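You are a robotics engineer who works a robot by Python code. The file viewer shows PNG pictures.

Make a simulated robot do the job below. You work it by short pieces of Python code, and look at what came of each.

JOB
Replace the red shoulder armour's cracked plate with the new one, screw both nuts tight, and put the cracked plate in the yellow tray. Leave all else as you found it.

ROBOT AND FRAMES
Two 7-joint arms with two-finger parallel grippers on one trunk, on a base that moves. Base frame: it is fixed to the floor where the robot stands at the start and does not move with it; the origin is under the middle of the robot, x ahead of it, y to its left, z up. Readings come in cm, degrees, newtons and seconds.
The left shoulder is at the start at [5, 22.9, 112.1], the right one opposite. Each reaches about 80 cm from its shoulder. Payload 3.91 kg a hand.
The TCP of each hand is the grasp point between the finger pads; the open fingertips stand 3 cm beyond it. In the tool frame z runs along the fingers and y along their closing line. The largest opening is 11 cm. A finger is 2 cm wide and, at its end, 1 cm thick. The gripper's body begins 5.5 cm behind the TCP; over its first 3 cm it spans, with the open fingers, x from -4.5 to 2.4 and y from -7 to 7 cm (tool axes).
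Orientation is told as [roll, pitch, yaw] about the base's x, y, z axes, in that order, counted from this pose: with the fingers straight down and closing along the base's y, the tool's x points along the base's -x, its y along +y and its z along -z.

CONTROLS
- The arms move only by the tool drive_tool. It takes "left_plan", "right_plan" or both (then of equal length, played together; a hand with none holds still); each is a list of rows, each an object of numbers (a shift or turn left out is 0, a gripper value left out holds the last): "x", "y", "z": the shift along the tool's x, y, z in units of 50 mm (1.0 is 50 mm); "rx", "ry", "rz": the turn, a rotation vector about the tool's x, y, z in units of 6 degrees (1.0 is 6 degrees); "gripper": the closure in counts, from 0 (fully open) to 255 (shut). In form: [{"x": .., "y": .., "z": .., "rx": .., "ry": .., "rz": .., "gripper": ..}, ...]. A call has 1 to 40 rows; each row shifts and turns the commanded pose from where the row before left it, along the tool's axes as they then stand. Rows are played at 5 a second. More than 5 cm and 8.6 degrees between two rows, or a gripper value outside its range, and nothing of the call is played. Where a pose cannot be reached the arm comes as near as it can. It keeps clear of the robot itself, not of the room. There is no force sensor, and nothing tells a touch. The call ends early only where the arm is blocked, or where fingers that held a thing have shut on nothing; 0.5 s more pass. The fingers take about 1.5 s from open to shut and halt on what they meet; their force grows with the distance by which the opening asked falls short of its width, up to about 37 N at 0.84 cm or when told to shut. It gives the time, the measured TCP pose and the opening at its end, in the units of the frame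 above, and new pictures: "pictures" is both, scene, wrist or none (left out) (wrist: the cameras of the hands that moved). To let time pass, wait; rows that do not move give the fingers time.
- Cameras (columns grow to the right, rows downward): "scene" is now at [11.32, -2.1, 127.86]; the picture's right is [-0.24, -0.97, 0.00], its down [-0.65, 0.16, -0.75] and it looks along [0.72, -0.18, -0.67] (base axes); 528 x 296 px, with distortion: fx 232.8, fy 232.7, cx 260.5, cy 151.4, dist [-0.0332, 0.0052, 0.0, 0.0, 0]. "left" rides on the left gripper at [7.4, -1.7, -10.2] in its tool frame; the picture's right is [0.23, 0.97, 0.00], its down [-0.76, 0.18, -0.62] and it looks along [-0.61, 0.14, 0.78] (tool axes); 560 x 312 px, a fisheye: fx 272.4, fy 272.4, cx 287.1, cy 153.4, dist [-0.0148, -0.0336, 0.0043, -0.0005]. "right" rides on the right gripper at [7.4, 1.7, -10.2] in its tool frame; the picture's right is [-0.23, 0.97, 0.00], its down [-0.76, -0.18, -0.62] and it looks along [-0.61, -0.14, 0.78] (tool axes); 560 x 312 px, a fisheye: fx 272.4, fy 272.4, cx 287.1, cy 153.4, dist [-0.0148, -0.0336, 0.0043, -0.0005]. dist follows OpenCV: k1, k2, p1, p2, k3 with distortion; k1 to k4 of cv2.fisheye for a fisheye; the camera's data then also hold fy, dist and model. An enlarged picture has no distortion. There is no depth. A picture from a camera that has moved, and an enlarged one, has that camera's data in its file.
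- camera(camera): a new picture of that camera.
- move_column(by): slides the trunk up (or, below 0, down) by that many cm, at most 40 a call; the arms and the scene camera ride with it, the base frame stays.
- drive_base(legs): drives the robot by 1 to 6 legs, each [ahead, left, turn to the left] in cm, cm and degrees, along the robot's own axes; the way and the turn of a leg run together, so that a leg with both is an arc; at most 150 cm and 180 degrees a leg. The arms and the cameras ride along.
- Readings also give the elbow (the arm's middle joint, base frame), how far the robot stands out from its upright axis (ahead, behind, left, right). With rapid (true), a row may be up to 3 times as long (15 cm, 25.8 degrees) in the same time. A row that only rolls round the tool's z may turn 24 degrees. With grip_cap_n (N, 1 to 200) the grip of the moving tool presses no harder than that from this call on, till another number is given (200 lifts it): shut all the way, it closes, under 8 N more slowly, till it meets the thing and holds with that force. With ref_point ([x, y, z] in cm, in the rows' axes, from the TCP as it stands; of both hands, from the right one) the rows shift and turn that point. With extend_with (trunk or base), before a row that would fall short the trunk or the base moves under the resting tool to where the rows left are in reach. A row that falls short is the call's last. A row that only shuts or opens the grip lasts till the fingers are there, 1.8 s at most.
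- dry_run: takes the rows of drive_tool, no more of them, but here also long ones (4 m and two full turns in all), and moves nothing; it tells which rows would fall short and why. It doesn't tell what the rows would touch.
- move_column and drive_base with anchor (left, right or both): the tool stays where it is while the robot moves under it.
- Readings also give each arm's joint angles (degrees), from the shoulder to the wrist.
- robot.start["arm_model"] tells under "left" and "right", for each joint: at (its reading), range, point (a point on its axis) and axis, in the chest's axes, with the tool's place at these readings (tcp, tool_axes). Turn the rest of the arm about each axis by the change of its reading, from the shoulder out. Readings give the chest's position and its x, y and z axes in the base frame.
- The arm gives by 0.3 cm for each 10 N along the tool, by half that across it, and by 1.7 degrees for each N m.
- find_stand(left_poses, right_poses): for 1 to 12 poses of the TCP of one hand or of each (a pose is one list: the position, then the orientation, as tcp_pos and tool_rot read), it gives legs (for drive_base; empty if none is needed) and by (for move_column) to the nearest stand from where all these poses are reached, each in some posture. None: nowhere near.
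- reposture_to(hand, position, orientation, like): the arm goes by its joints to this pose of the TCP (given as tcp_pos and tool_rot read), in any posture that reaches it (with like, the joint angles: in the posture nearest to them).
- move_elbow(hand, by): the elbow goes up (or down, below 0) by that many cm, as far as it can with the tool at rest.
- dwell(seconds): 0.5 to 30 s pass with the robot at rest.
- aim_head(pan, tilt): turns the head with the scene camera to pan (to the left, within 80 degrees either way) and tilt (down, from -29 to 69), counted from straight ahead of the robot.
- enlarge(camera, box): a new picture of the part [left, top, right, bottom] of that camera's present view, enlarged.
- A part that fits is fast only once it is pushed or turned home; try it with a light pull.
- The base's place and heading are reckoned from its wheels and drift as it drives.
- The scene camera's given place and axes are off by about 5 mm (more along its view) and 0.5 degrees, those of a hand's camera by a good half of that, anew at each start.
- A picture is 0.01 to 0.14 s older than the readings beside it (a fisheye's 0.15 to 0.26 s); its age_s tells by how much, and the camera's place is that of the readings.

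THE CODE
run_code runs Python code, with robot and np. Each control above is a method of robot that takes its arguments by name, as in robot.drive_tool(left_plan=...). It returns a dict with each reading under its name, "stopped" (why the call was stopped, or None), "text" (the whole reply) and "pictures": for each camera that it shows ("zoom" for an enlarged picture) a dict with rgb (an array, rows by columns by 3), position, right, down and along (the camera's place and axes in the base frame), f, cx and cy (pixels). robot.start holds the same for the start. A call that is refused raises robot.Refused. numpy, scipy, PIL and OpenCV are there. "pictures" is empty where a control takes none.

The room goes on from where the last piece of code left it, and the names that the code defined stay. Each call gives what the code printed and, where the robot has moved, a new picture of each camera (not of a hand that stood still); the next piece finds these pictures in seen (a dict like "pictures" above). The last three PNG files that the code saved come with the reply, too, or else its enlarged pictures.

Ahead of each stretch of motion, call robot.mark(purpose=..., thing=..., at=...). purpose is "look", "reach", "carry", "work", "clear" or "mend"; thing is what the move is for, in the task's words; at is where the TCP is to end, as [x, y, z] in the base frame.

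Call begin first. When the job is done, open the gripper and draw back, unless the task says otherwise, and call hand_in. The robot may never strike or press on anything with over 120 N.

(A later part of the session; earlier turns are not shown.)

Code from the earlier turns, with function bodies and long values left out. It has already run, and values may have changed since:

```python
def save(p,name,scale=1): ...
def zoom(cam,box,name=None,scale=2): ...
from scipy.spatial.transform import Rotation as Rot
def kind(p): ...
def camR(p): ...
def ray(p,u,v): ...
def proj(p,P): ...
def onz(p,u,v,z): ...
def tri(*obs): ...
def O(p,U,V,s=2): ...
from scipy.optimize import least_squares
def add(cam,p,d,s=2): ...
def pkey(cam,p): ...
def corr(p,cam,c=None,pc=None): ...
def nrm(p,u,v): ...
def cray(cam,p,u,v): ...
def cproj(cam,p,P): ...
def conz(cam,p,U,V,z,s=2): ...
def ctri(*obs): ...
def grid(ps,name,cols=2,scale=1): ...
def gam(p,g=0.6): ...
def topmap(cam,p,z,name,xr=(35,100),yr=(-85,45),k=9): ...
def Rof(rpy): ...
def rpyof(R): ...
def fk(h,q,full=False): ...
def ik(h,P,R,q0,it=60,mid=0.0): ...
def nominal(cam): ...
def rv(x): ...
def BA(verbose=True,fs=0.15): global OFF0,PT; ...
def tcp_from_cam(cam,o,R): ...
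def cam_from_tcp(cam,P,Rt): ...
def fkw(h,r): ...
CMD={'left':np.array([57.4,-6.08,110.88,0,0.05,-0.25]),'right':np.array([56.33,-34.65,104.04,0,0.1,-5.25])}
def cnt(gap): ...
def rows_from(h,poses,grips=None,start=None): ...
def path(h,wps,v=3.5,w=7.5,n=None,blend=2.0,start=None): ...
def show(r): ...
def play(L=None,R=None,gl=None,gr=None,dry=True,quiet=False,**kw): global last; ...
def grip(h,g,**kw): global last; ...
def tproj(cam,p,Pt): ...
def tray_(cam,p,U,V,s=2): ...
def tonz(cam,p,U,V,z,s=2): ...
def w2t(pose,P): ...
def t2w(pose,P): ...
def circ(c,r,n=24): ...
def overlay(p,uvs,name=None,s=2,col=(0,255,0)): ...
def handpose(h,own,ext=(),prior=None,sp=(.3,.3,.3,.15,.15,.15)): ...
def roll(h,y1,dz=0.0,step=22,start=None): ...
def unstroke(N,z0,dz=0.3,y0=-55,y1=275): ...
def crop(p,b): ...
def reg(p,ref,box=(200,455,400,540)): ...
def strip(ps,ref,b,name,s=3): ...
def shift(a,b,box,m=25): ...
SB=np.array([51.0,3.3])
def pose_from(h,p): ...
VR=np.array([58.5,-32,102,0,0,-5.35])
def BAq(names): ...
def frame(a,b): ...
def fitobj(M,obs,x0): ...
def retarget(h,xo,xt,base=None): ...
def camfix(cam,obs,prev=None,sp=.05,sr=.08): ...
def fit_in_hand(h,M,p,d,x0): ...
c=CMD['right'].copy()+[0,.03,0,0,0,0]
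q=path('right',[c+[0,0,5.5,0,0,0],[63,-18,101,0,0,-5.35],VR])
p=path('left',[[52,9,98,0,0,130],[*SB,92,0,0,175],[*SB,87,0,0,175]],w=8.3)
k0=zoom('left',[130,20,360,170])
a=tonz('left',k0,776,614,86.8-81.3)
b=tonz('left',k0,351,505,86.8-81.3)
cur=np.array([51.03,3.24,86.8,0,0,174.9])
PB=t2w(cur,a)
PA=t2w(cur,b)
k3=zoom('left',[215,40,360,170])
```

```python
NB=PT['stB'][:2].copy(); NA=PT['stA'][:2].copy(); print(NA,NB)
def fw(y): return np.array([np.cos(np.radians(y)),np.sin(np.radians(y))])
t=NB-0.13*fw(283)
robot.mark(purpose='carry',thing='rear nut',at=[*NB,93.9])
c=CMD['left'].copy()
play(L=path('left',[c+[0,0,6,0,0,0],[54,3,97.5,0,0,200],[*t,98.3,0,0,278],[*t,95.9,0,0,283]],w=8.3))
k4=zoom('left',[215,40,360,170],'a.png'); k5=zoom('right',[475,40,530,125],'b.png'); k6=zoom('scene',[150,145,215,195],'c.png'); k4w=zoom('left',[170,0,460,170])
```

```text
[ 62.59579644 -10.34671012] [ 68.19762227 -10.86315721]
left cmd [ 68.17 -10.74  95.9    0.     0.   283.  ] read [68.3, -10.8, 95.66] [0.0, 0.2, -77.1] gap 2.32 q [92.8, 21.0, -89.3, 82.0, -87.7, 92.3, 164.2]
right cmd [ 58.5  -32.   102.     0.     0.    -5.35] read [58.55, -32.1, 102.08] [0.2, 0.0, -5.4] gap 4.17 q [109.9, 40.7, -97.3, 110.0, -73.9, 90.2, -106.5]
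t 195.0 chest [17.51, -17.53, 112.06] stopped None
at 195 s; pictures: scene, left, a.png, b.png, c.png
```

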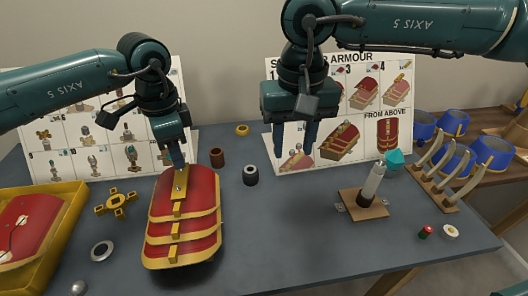

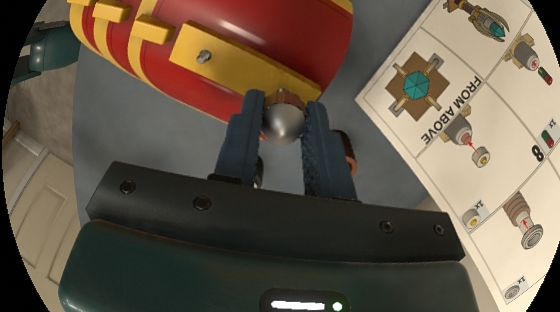

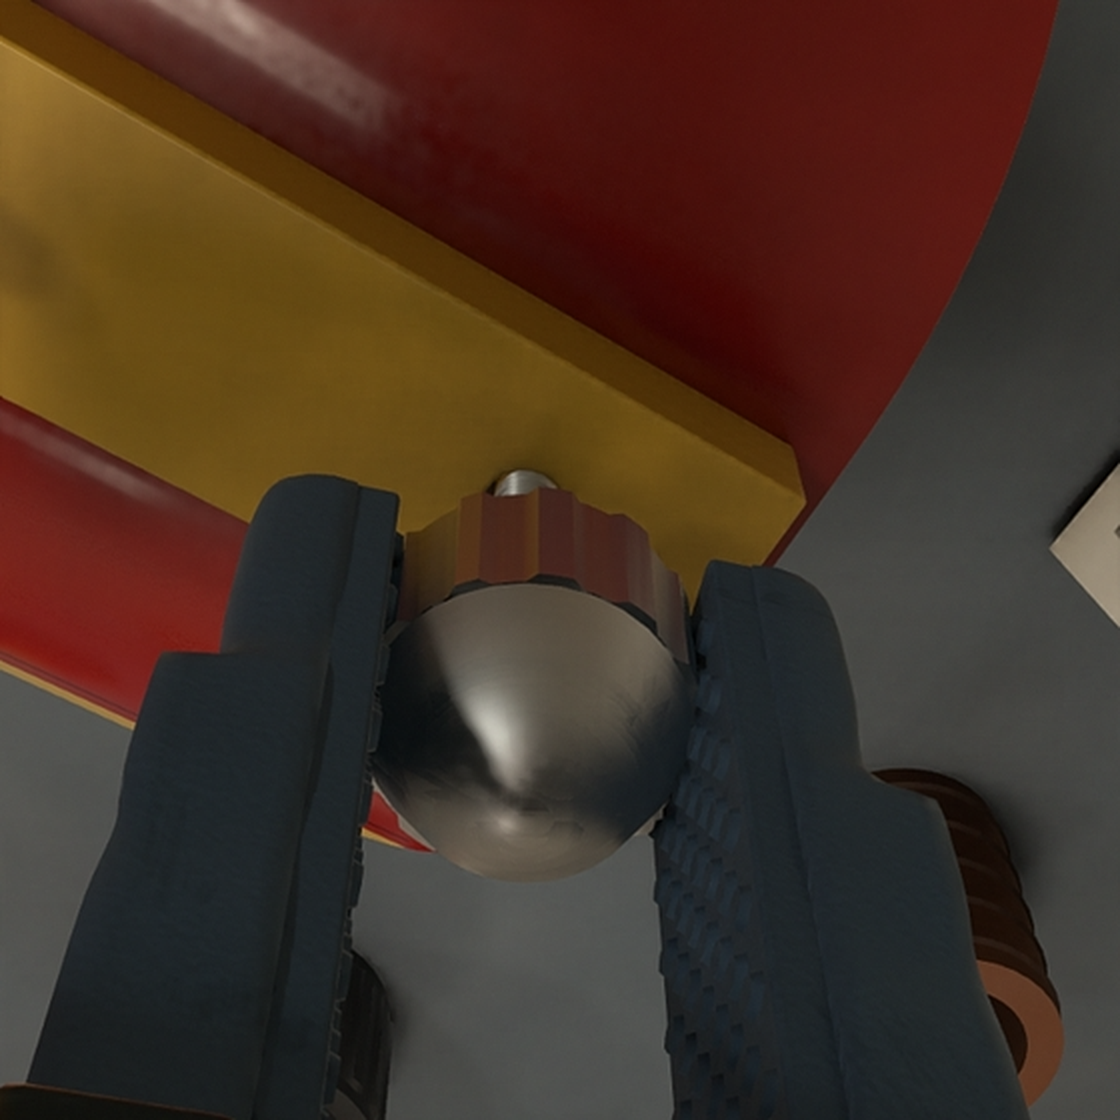

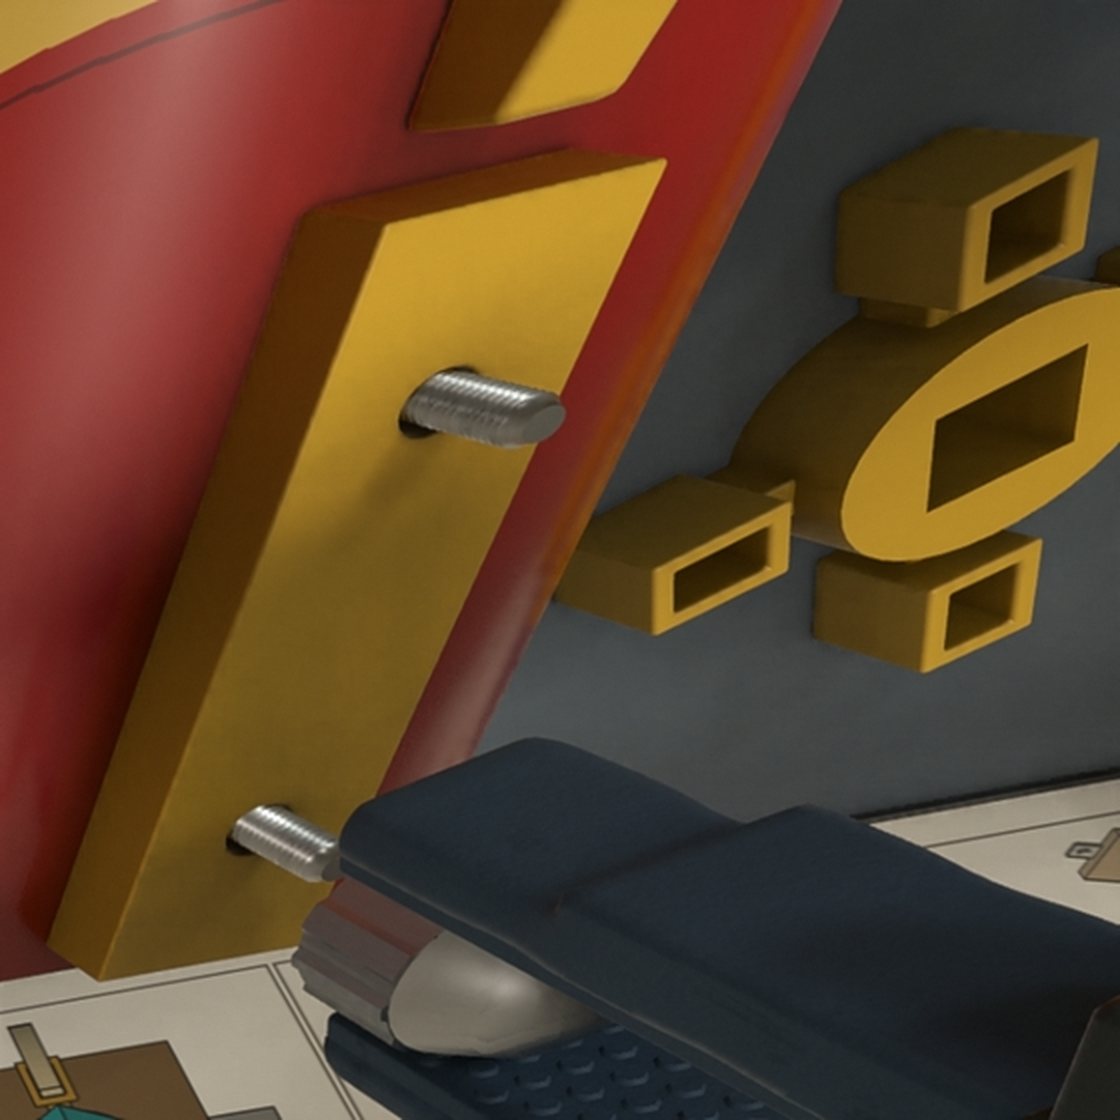

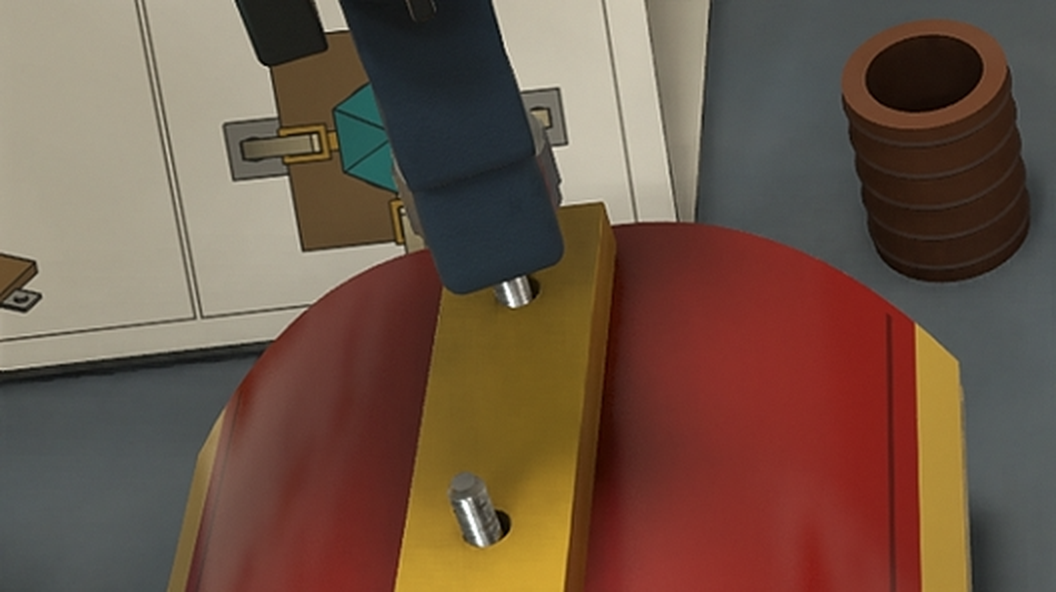

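```python
save(k4w,'a.png',2)
camfix('right',[(k5,{'stA':(547,417),'sqFR':(935,420),'sqFL':(1087,344),'sqBL':(1074,440),'sqBR':(926,512),'xF_tl':(1098,138),'xR_tb':(654,635),'xB_br':(922,673)})],None,.1,.1)
camfix('scene',[(k6,{'stA':(464,482),'brown':(924,73)})],None,.1,.08)
k7=zoom('right',[488,88,528,128],'b.png')
```

```text
right fix [-0.04 -0.17 -0.07 -0.    0.05  0.12] [0.05 0.03 0.01 0.02 0.   0.02 0.01 0.02]
scene fix [ 0.04  0.   -0.01  0.02  0.05 -0.02] [0.03 0.03]
at 195 s; pictures: a.png, b.png
```

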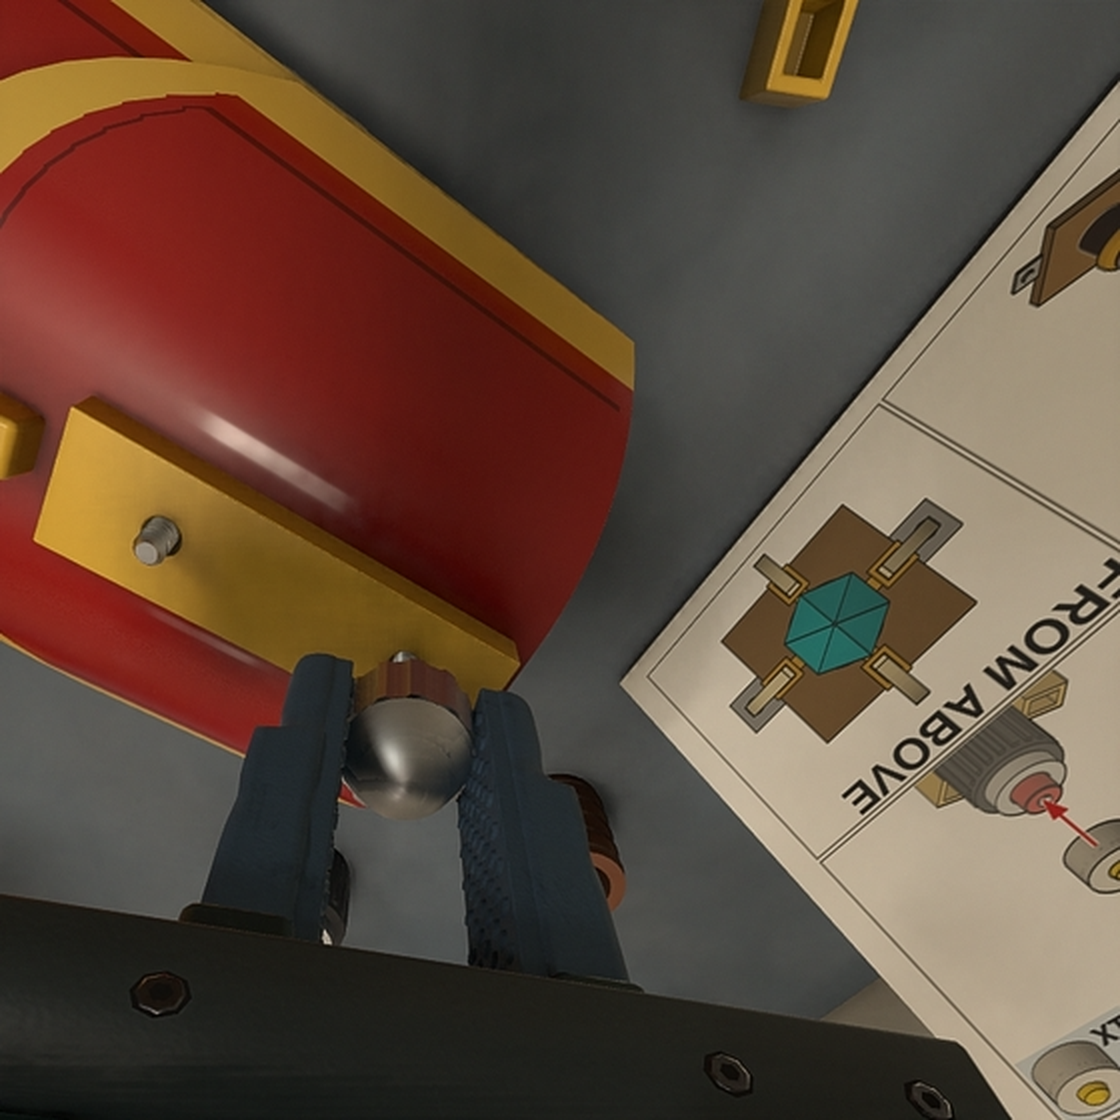

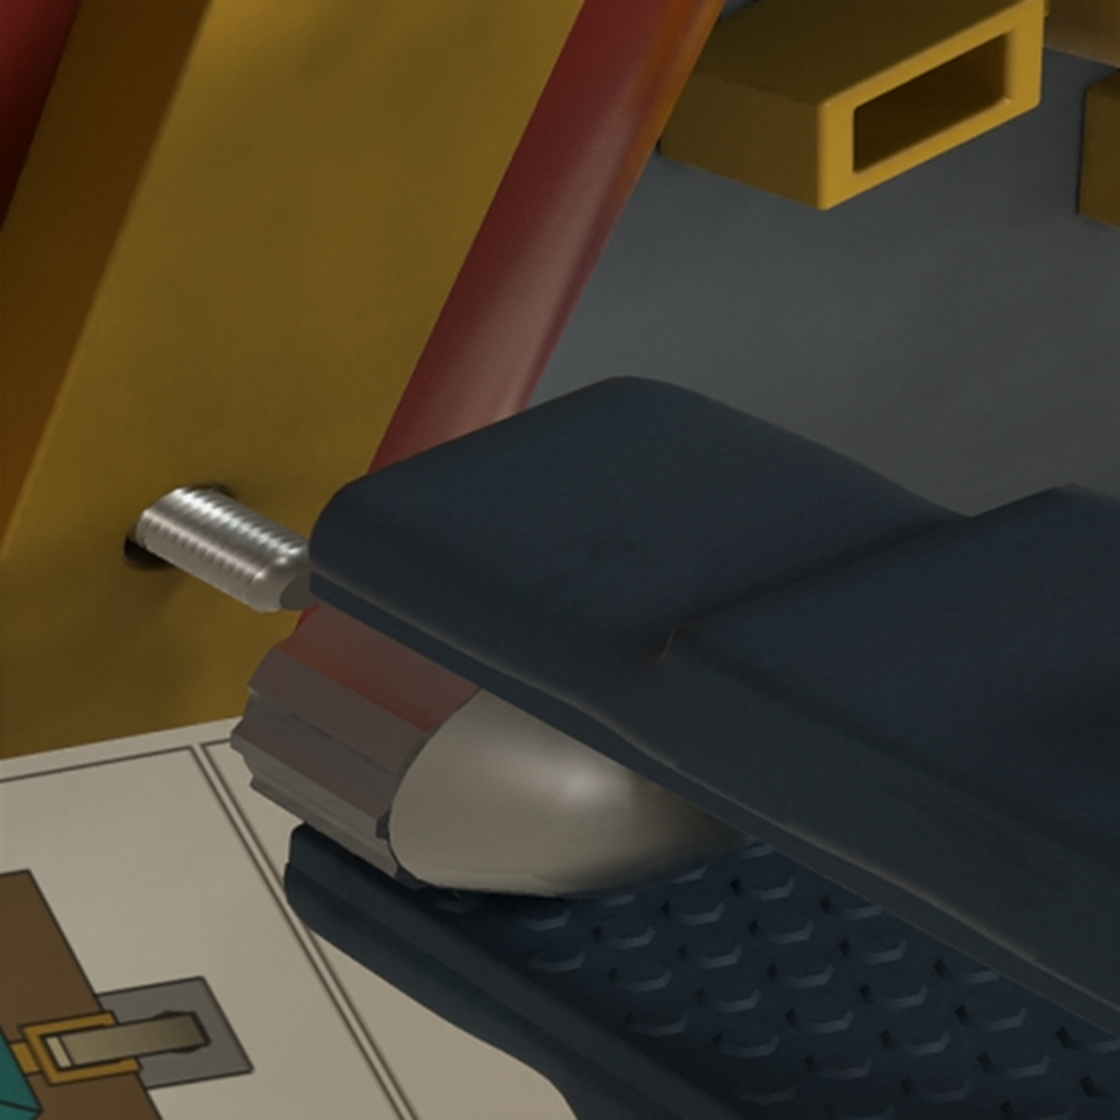

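```python
camfix('left',[(k4w,{'stA':(146,552),'hex':(835,624),'xR_tb':(830,98),'xR_tf':(768,93)})],None,.15,.12)
xh=pose_from('left',k4)
def fitnut(obs,x0,st,tilt=.01):
    rs=[(cray(c,*O(p,U,V)),h,r) for c,p,h,r,pts in obs for U,V in pts]
    def f(x):
        n=Rot.from_euler('xyz',[x[3],x[4],0],degrees=True).apply([0,0,1]); out=[]
        for (o,d),h,r in rs:
            c=x[:3]+h*n; P=o+d*((c-o)@n)/(d@n); out.append((np.linalg.norm(P-c)-r)*abs(d@n))
        return np.r_[out,x[3:]*tilt]
    s=least_squares(f,np.array(x0,float)); print('nut',s.x.round(2),'minus stud',(s.x[:3]-PT[st]).round(2),s.fun.round(2)); return s.x
xn=fitnut([('left',k4,0,1.3,[(470,494),(556,489),(618,514)]),('left',k4,1.4,1.22,[(450,601),(500,585),(560,586),(620,607),(660,643),(420,835),(650,818)]),('right',k7,0,1.3,[(275,645),(248,688),(231,742),(254,785)]),('right',k7,1.4,1.22,[(470,700),(430,738),(398,787),(388,826),(400,865)])],[68.2,-10.8,92.6,0,0],'stB')
print(w2t(xh,xn[:3]))
overlay(k6,[cproj('scene',k6,circ(xn[:3],1.3)),cproj('scene',k6,circ(xn[:3]+[0,0,1.4],1.3)),cproj('scene',k6,circ([*NB,90.2],.3,8))],'a.png')
overlay(k4,[cproj('left',k4,circ([*NB,90.2],.3,12))],'b.png');
```

```text
left fix [ 0.01  0.02  0.12 -0.05 -0.05 -0.03] [0.03 0.06 0.03 0.07]
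left [ 68.17 -10.81  95.76   0.03   0.18 -77.05] minus cmd [   0.     -0.07   -0.14    0.03    0.18 -360.05]
nut [ 68.17 -10.89  92.71  -1.27   1.34] minus stud [-0.03 -0.03  1.25] [ 0.03  0.02  0.01  0.01  0.02  0.01  0.   -0.01  0.04  0.01 -0.02 -0.02  0.01  0.03 -0.02  0.    0.01  0.02  0.05 -0.01  0.01]
[[-0.08376237 -0.02355065  3.05707763]]
at 195 s; pictures: a.png, b.png
```

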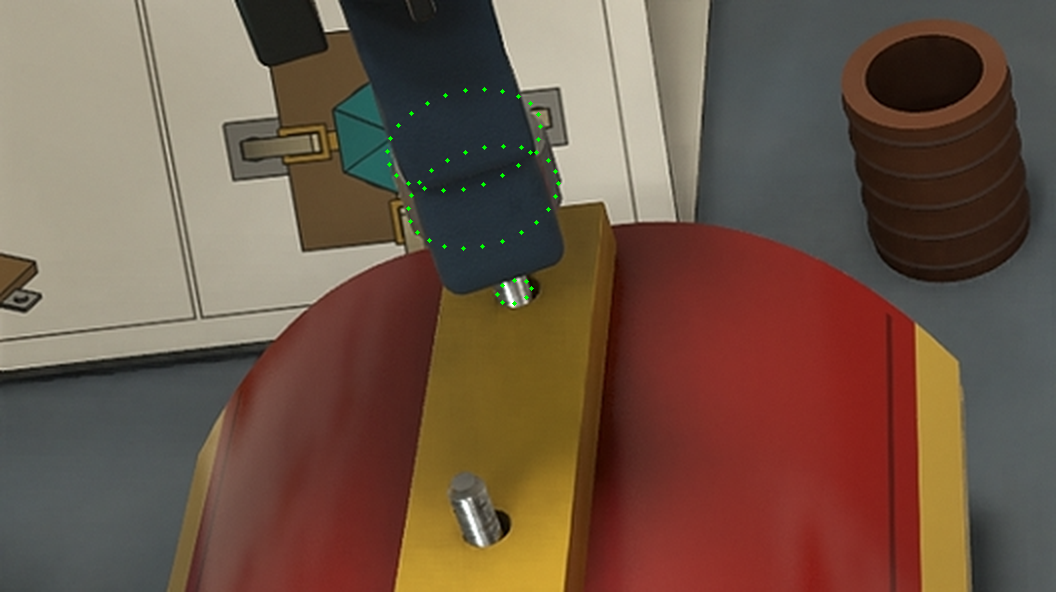

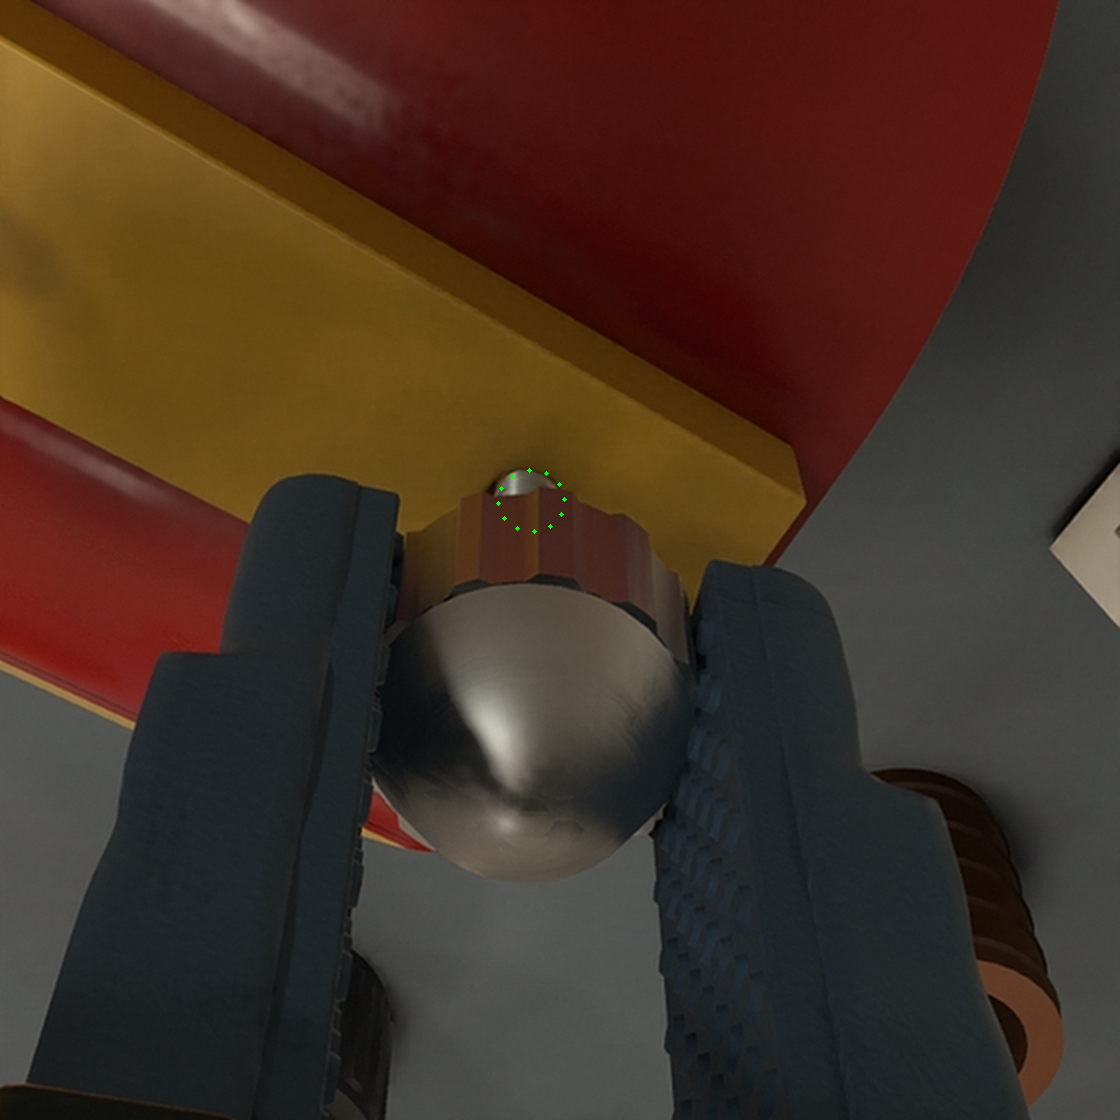

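```python
c=CMD['left'].copy()
play(L=path('left',[c+[0,0,-1.7,0,0,0]],v=0.45,blend=1))
k8=zoom('left',[215,40,360,170]); d,q=shift(k8['rgb'],k4['rgb'],(205,280,335,380),10); print(d,q)
if last['left_tcp_pos'][2]<CMD['left'][2]+0.1 and np.abs(d).max()<2:
    play(L=path('left',[c+[0,0,-2.15,0,0,0]],v=0.3,blend=1))
k9=zoom('left',[215,40,360,170],'a.png'); k10=zoom('right',[475,40,530,125])
camfix('right',[(k10,{'stA':(547,417),'sqFR':(935,420),'xB_br':(922,673)})],k5,.02,.02)
overlay(k10,[cproj('right',k10,circ([*NB,90.65+1.4],1.22))],'b.png');
```

```text
left cmd [ 68.17 -10.74  94.2    0.     0.   283.  ] read [68.13, -10.68, 93.99] [0.0, 0.3, -77.2] gap 2.32 q [91.3, 21.3, -90.1, 82.5, -88.9, 90.7, 164.2]
right cmd [ 58.5  -32.   102.     0.     0.    -5.35] read [58.55, -32.12, 102.08] [0.2, 0.0, -5.4] gap 4.17 q [109.9, 40.8, -97.3, 110.0, -73.9, 90.2, -106.5]
t 196.3 chest [17.51, -17.54, 112.06] stopped None
[-0.00696261 -0.01061262] 0.9916266798973083
left cmd [ 68.17 -10.74  93.75   0.     0.   283.  ] read [68.06, -10.72, 93.93] [0.0, 0.2, -77.2] gap 2.31 q [91.1, 21.2, -90.2, 82.4, -89.0, 90.6, 164.2]
right cmd [ 58.5  -32.   102.     0.     0.    -5.35] read [58.52, -32.11, 102.11] [0.2, -0.1, -5.4] gap 4.17 q [109.9, 40.7, -97.3, 110.0, -73.9, 90.2, -106.5]
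t 197.1 chest [17.47, -17.53, 112.07] stopped None
right fix [ 0. -0. -0.  0.  0.  0.] [0.05 0.03 0.02]
at 197 s; pictures: scene, left, a.png, b.png
```

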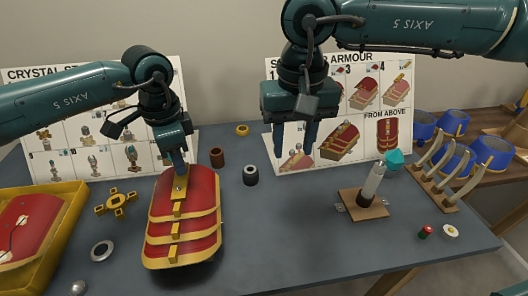

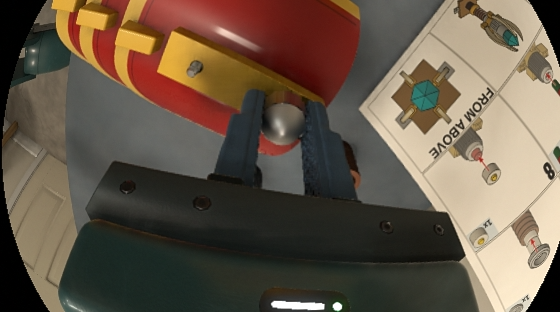

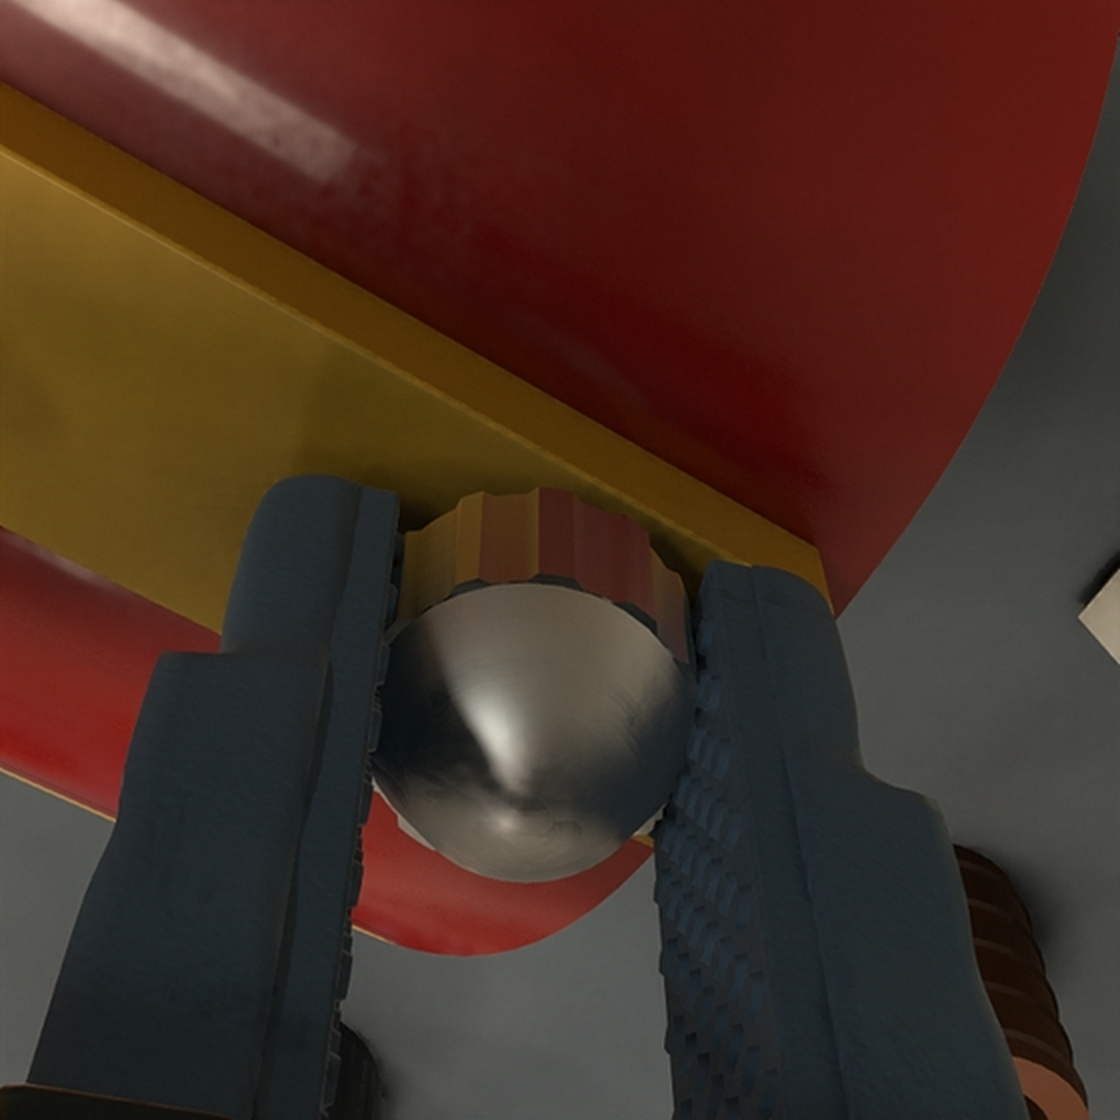

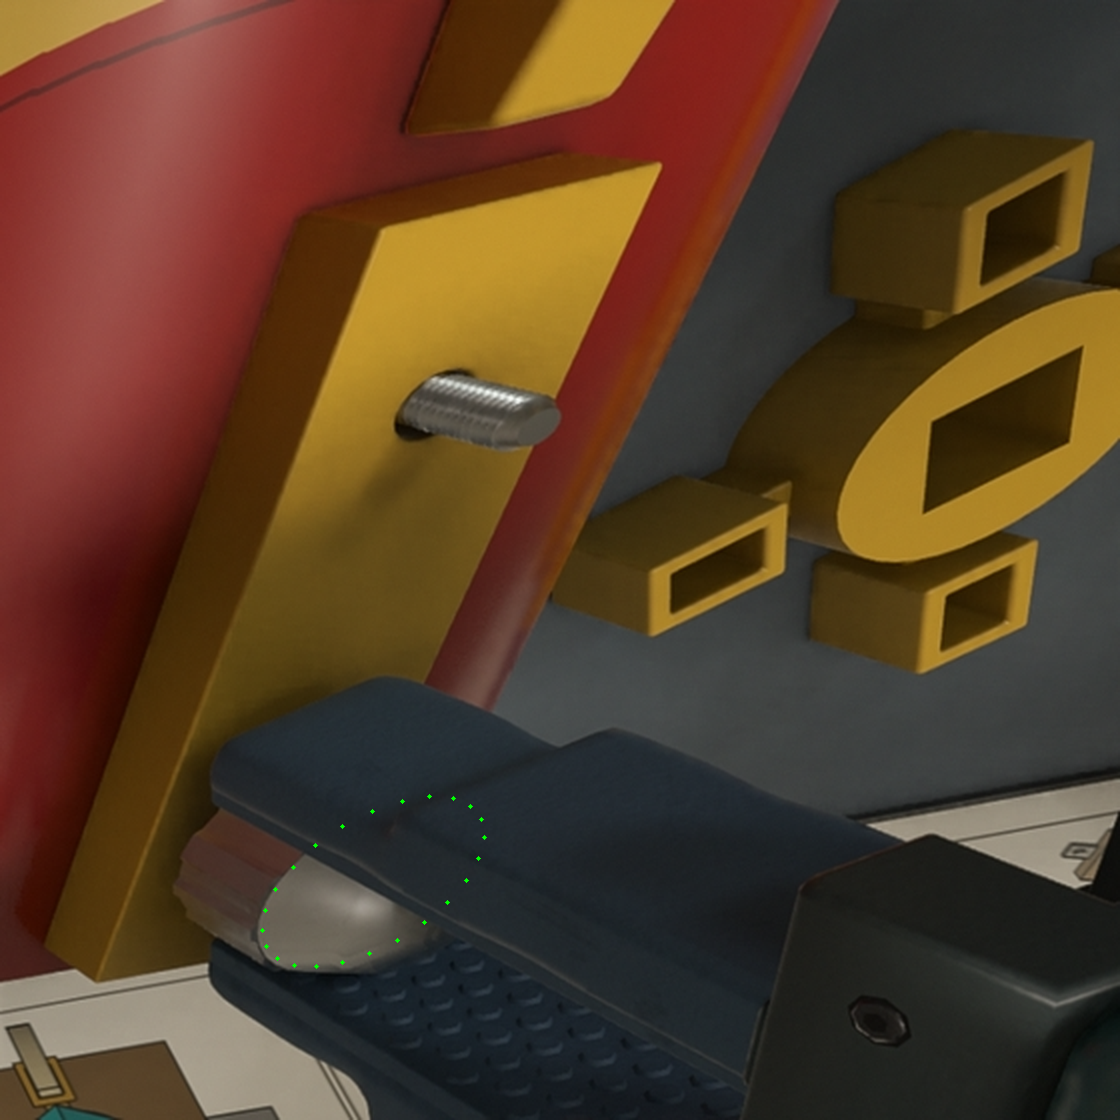

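```python
def roll_to(h,y1,xyz,step=22):
    c=CMD[h].copy(); p=roll(h,y1,1.0,step); out=[]
    for q in p: f=q[2]-c[2]; r=q.copy(); r[:3]=c[:3]+f*(np.array(xyz)-c[:3]); out.append(r)
    return out
RB2=(410,60,550,160); SBs=[k10]
robot.mark(purpose='work',thing='rear nut',at=[*NB,93.5])
play(L=roll_to('left',-48,[*NB,93.7]))
e1=zoom('left',[215,40,360,170],'a.png'); e2=zoom('right',[475,40,530,125],'b.png')
```

```text
left cmd [ 68.2  -10.86  93.7    0.     0.   -48.  ] read [68.1, -10.92, 93.78] [-0.1, 0.0, -48.1] gap 2.31 q [89.8, 21.4, -88.9, 82.5, -90.2, 91.0, -166.7]
right cmd [ 58.5  -32.   102.     0.     0.    -5.35] read [58.45, -32.16, 101.98] [0.3, -0.1, -5.4] gap 4.17 q [109.7, 40.8, -97.4, 110.2, -74.2, 90.0, -106.4]
t 200.9 chest [17.22, -17.5, 112.23] stopped None
at 201 s; pictures: scene, left, a.png, b.png
```

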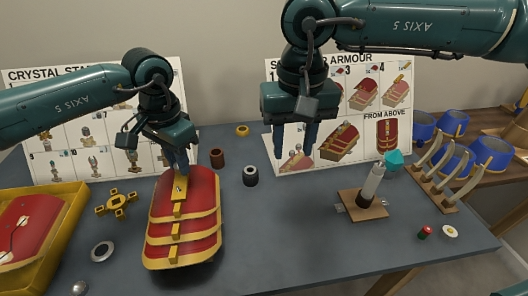

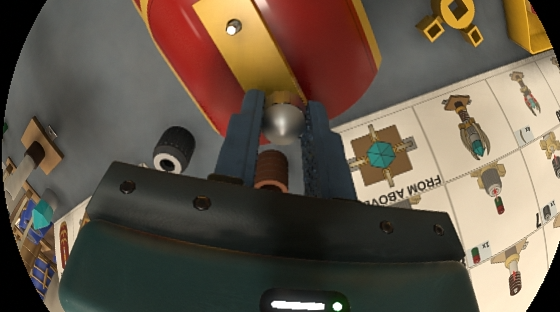

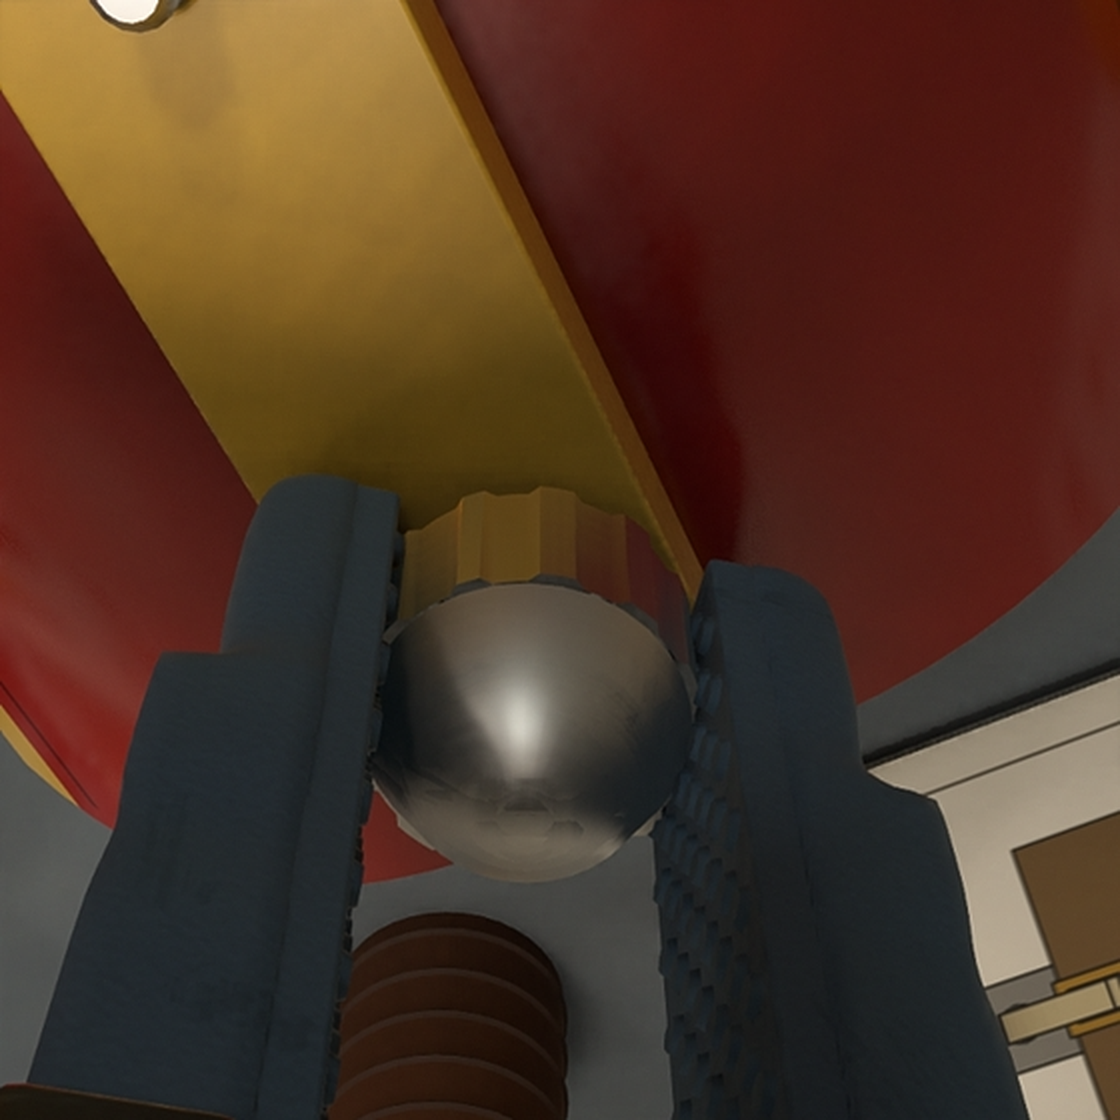

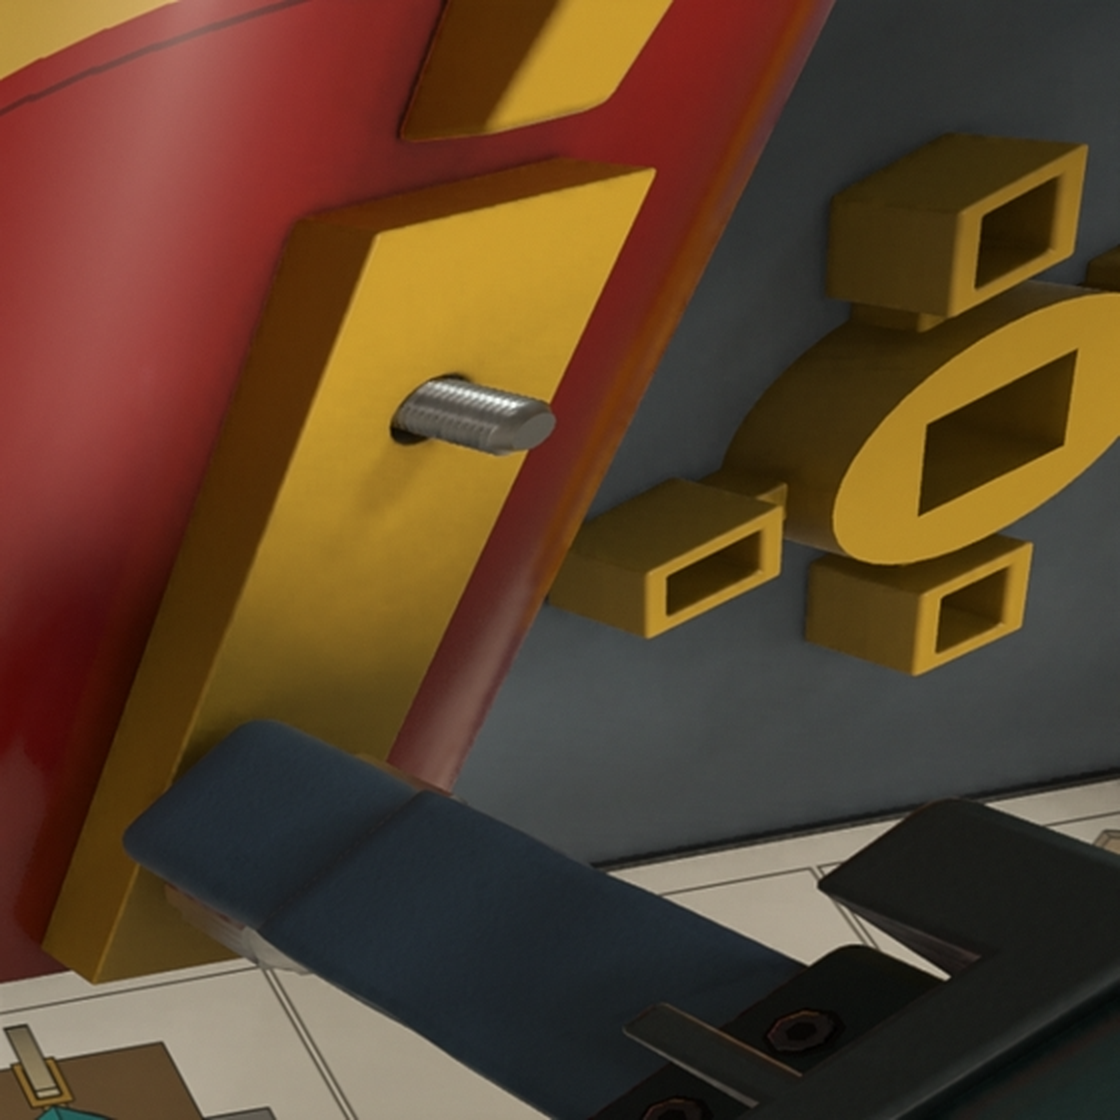

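```python
kB=(cproj('right',k5,[68.2,-11.9,92.6])-cproj('right',k5,[68.2,-11.9,91.6]))[0,0]
def rewind(N,z,y=283):
    grip('left',cnt(3.6)); play(L=roll_to('left',y,[*N,z],24),quiet=True); grip('left',255)
def sink(L,box,k):
    L.append(zoom('right',[475,40,530,125])); a=reg(L[-1],L[0],RB2)
    d,q=shift(a,L[0]['rgb'],box); print('sunk in all',(d/k).round(3),round(q,2)); return -d[0]/k
BB=(122,445,185,488)
for i,z in enumerate((93.92,93.83)):
    rewind(NB,z); s=sink(SBs,BB,kB)
    if s<0.05*(i+1): break
    play(L=roll_to('left',-48,[*NB,z-0.18]))
else:
    rewind(NB,93.74); s=sink(SBs,BB,kB)
e1=zoom('left',[215,40,360,170],'a.png'); save(SBs[-1],'b.png',2)
```

```text
grip left gap 3.64 [68.31, -10.74, 93.48] [-0.1, 0.1, -48.1] None
grip left gap 2.46 [68.2, -10.73, 93.68] [0.1, 0.0, -76.9] None
sunk in all [-0.09  -0.056] 0.99
left cmd [ 68.2  -10.86  93.74   0.     0.   -48.  ] read [68.16, -10.76, 93.71] [0.1, -0.3, -48.0] gap 2.42 q [89.7, 21.4, -88.8, 82.8, -90.5, 91.0, -166.4]
right cmd [ 58.5  -32.   102.     0.     0.    -5.35] read [58.5, -32.14, 101.96] [0.2, 0.0, -5.4] gap 4.17 q [110.3, 40.8, -98.0, 110.2, -73.8, 89.7, -106.5]
t 209.6 chest [17.42, -17.54, 112.28] stopped None
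grip left gap 3.63 [68.15, -10.76, 93.7] [0.1, -0.1, -48.1] None
grip left gap 2.47 [68.27, -10.87, 93.48] [-0.3, -0.2, -76.9] None
sunk in all [-0.172 -0.106] 0.99
left cmd [ 68.2  -10.86  93.65   0.     0.   -48.  ] read [68.15, -10.76, 93.55] [-0.1, 0.2, -48.1] gap 2.47 q [89.6, 21.2, -88.5, 82.4, -90.4, 91.3, -166.7]
right cmd [ 58.5  -32.   102.     0.     0.    -5.35] read [58.5, -32.13, 101.96] [0.2, 0.0, -5.4] gap 4.17 q [110.3, 40.7, -97.8, 110.1, -73.7, 89.9, -106.6]
t 218.2 chest [17.34, -17.54, 112.07] stopped None
grip left gap 3.56 [68.15, -10.76, 93.55] [-0.1, 0.2, -48.1] None
grip left gap 2.32 [68.13, -10.73, 93.53] [0.1, -0.1, -76.8] None
sunk in all [-0.277 -0.164] 0.99
at 223 s; pictures: scene, left, a.png, b.png
```

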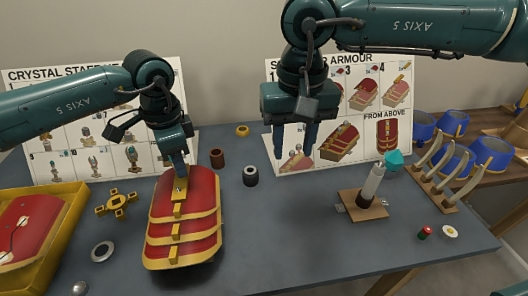

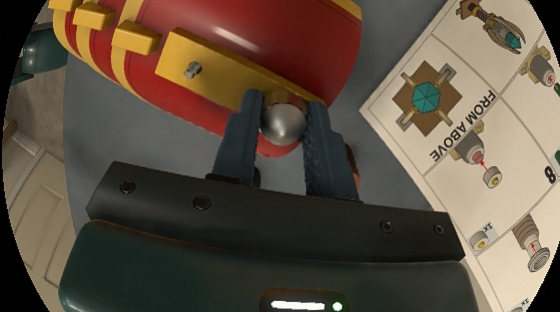

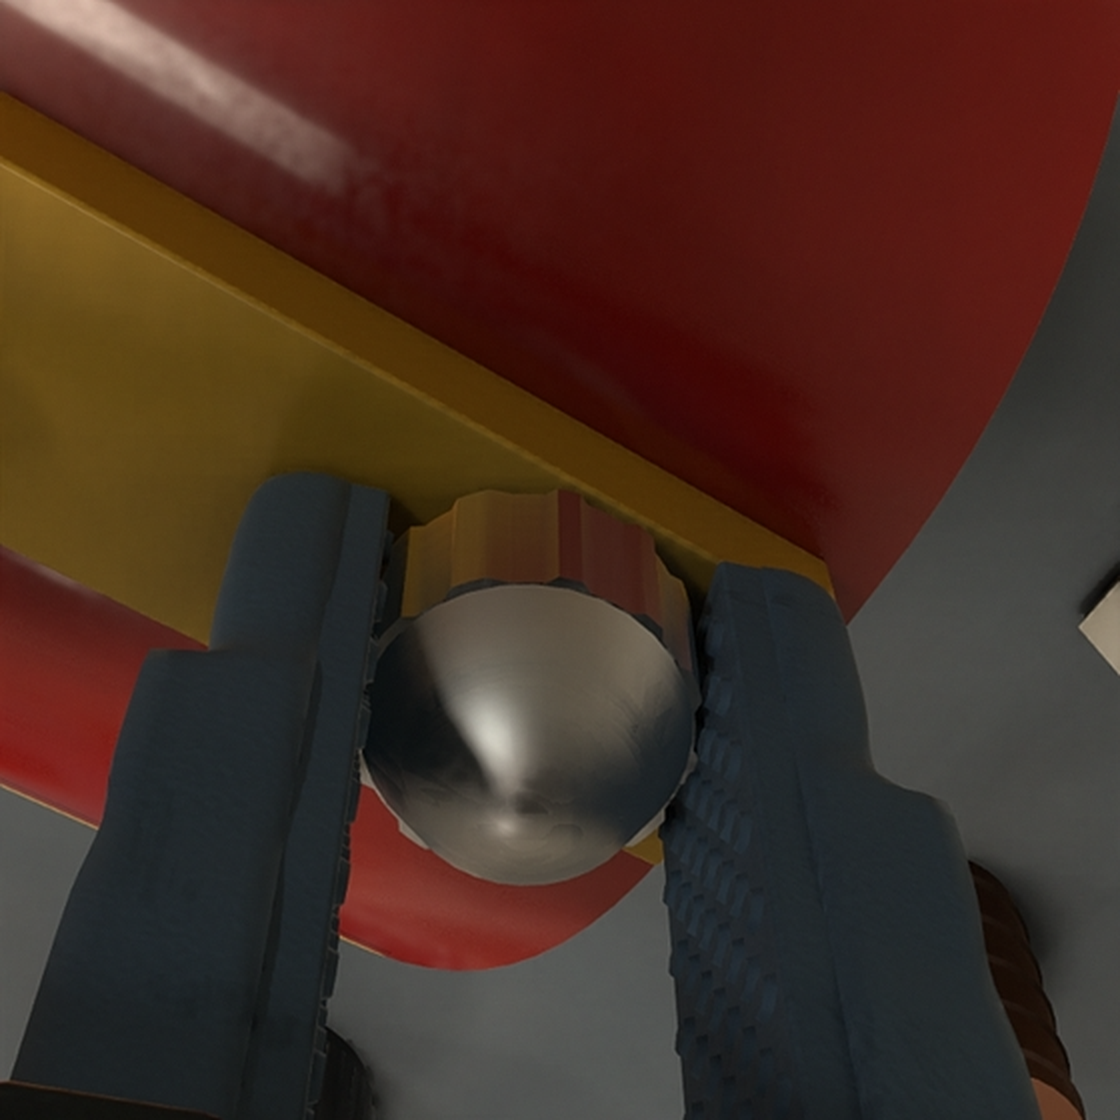

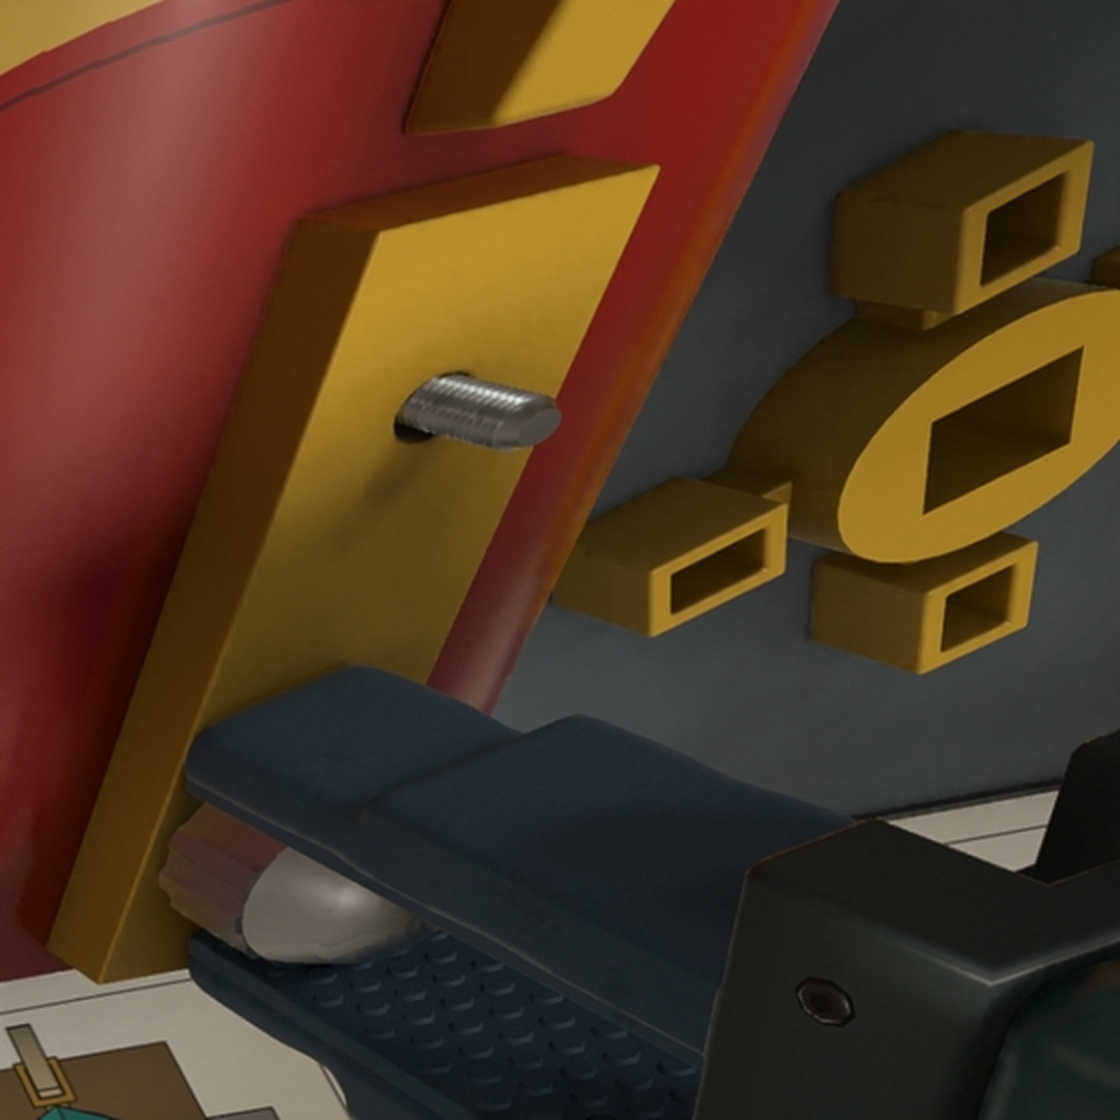

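```python
def ribphase(p,name=None):
    """angle of the ribs in the hand, from the outline of the top rim"""
    return None
T4a=zoom('left',[245,75,325,150])
play(L=roll_to('left',-48,[*NB,93.62]))
T4b=zoom('left',[245,75,325,150])
grid([T4a,T4b],'a.png')
```

```text
left cmd [ 68.2  -10.86  93.62   0.     0.   -48.  ] read [68.11, -10.73, 93.5] [0.0, 0.0, -47.3] gap 2.31 q [89.1, 21.3, -88.4, 82.5, -91.0, 91.2, -166.0]
right cmd [ 58.5  -32.   102.     0.     0.    -5.35] read [58.49, -32.14, 101.96] [0.2, 0.0, -5.4] gap 4.17 q [110.1, 40.8, -98.0, 110.2, -74.0, 89.6, -106.5]
t 226.7 chest [17.35, -17.55, 112.27] stopped None
at 227 s; pictures: scene, left, a.png
```

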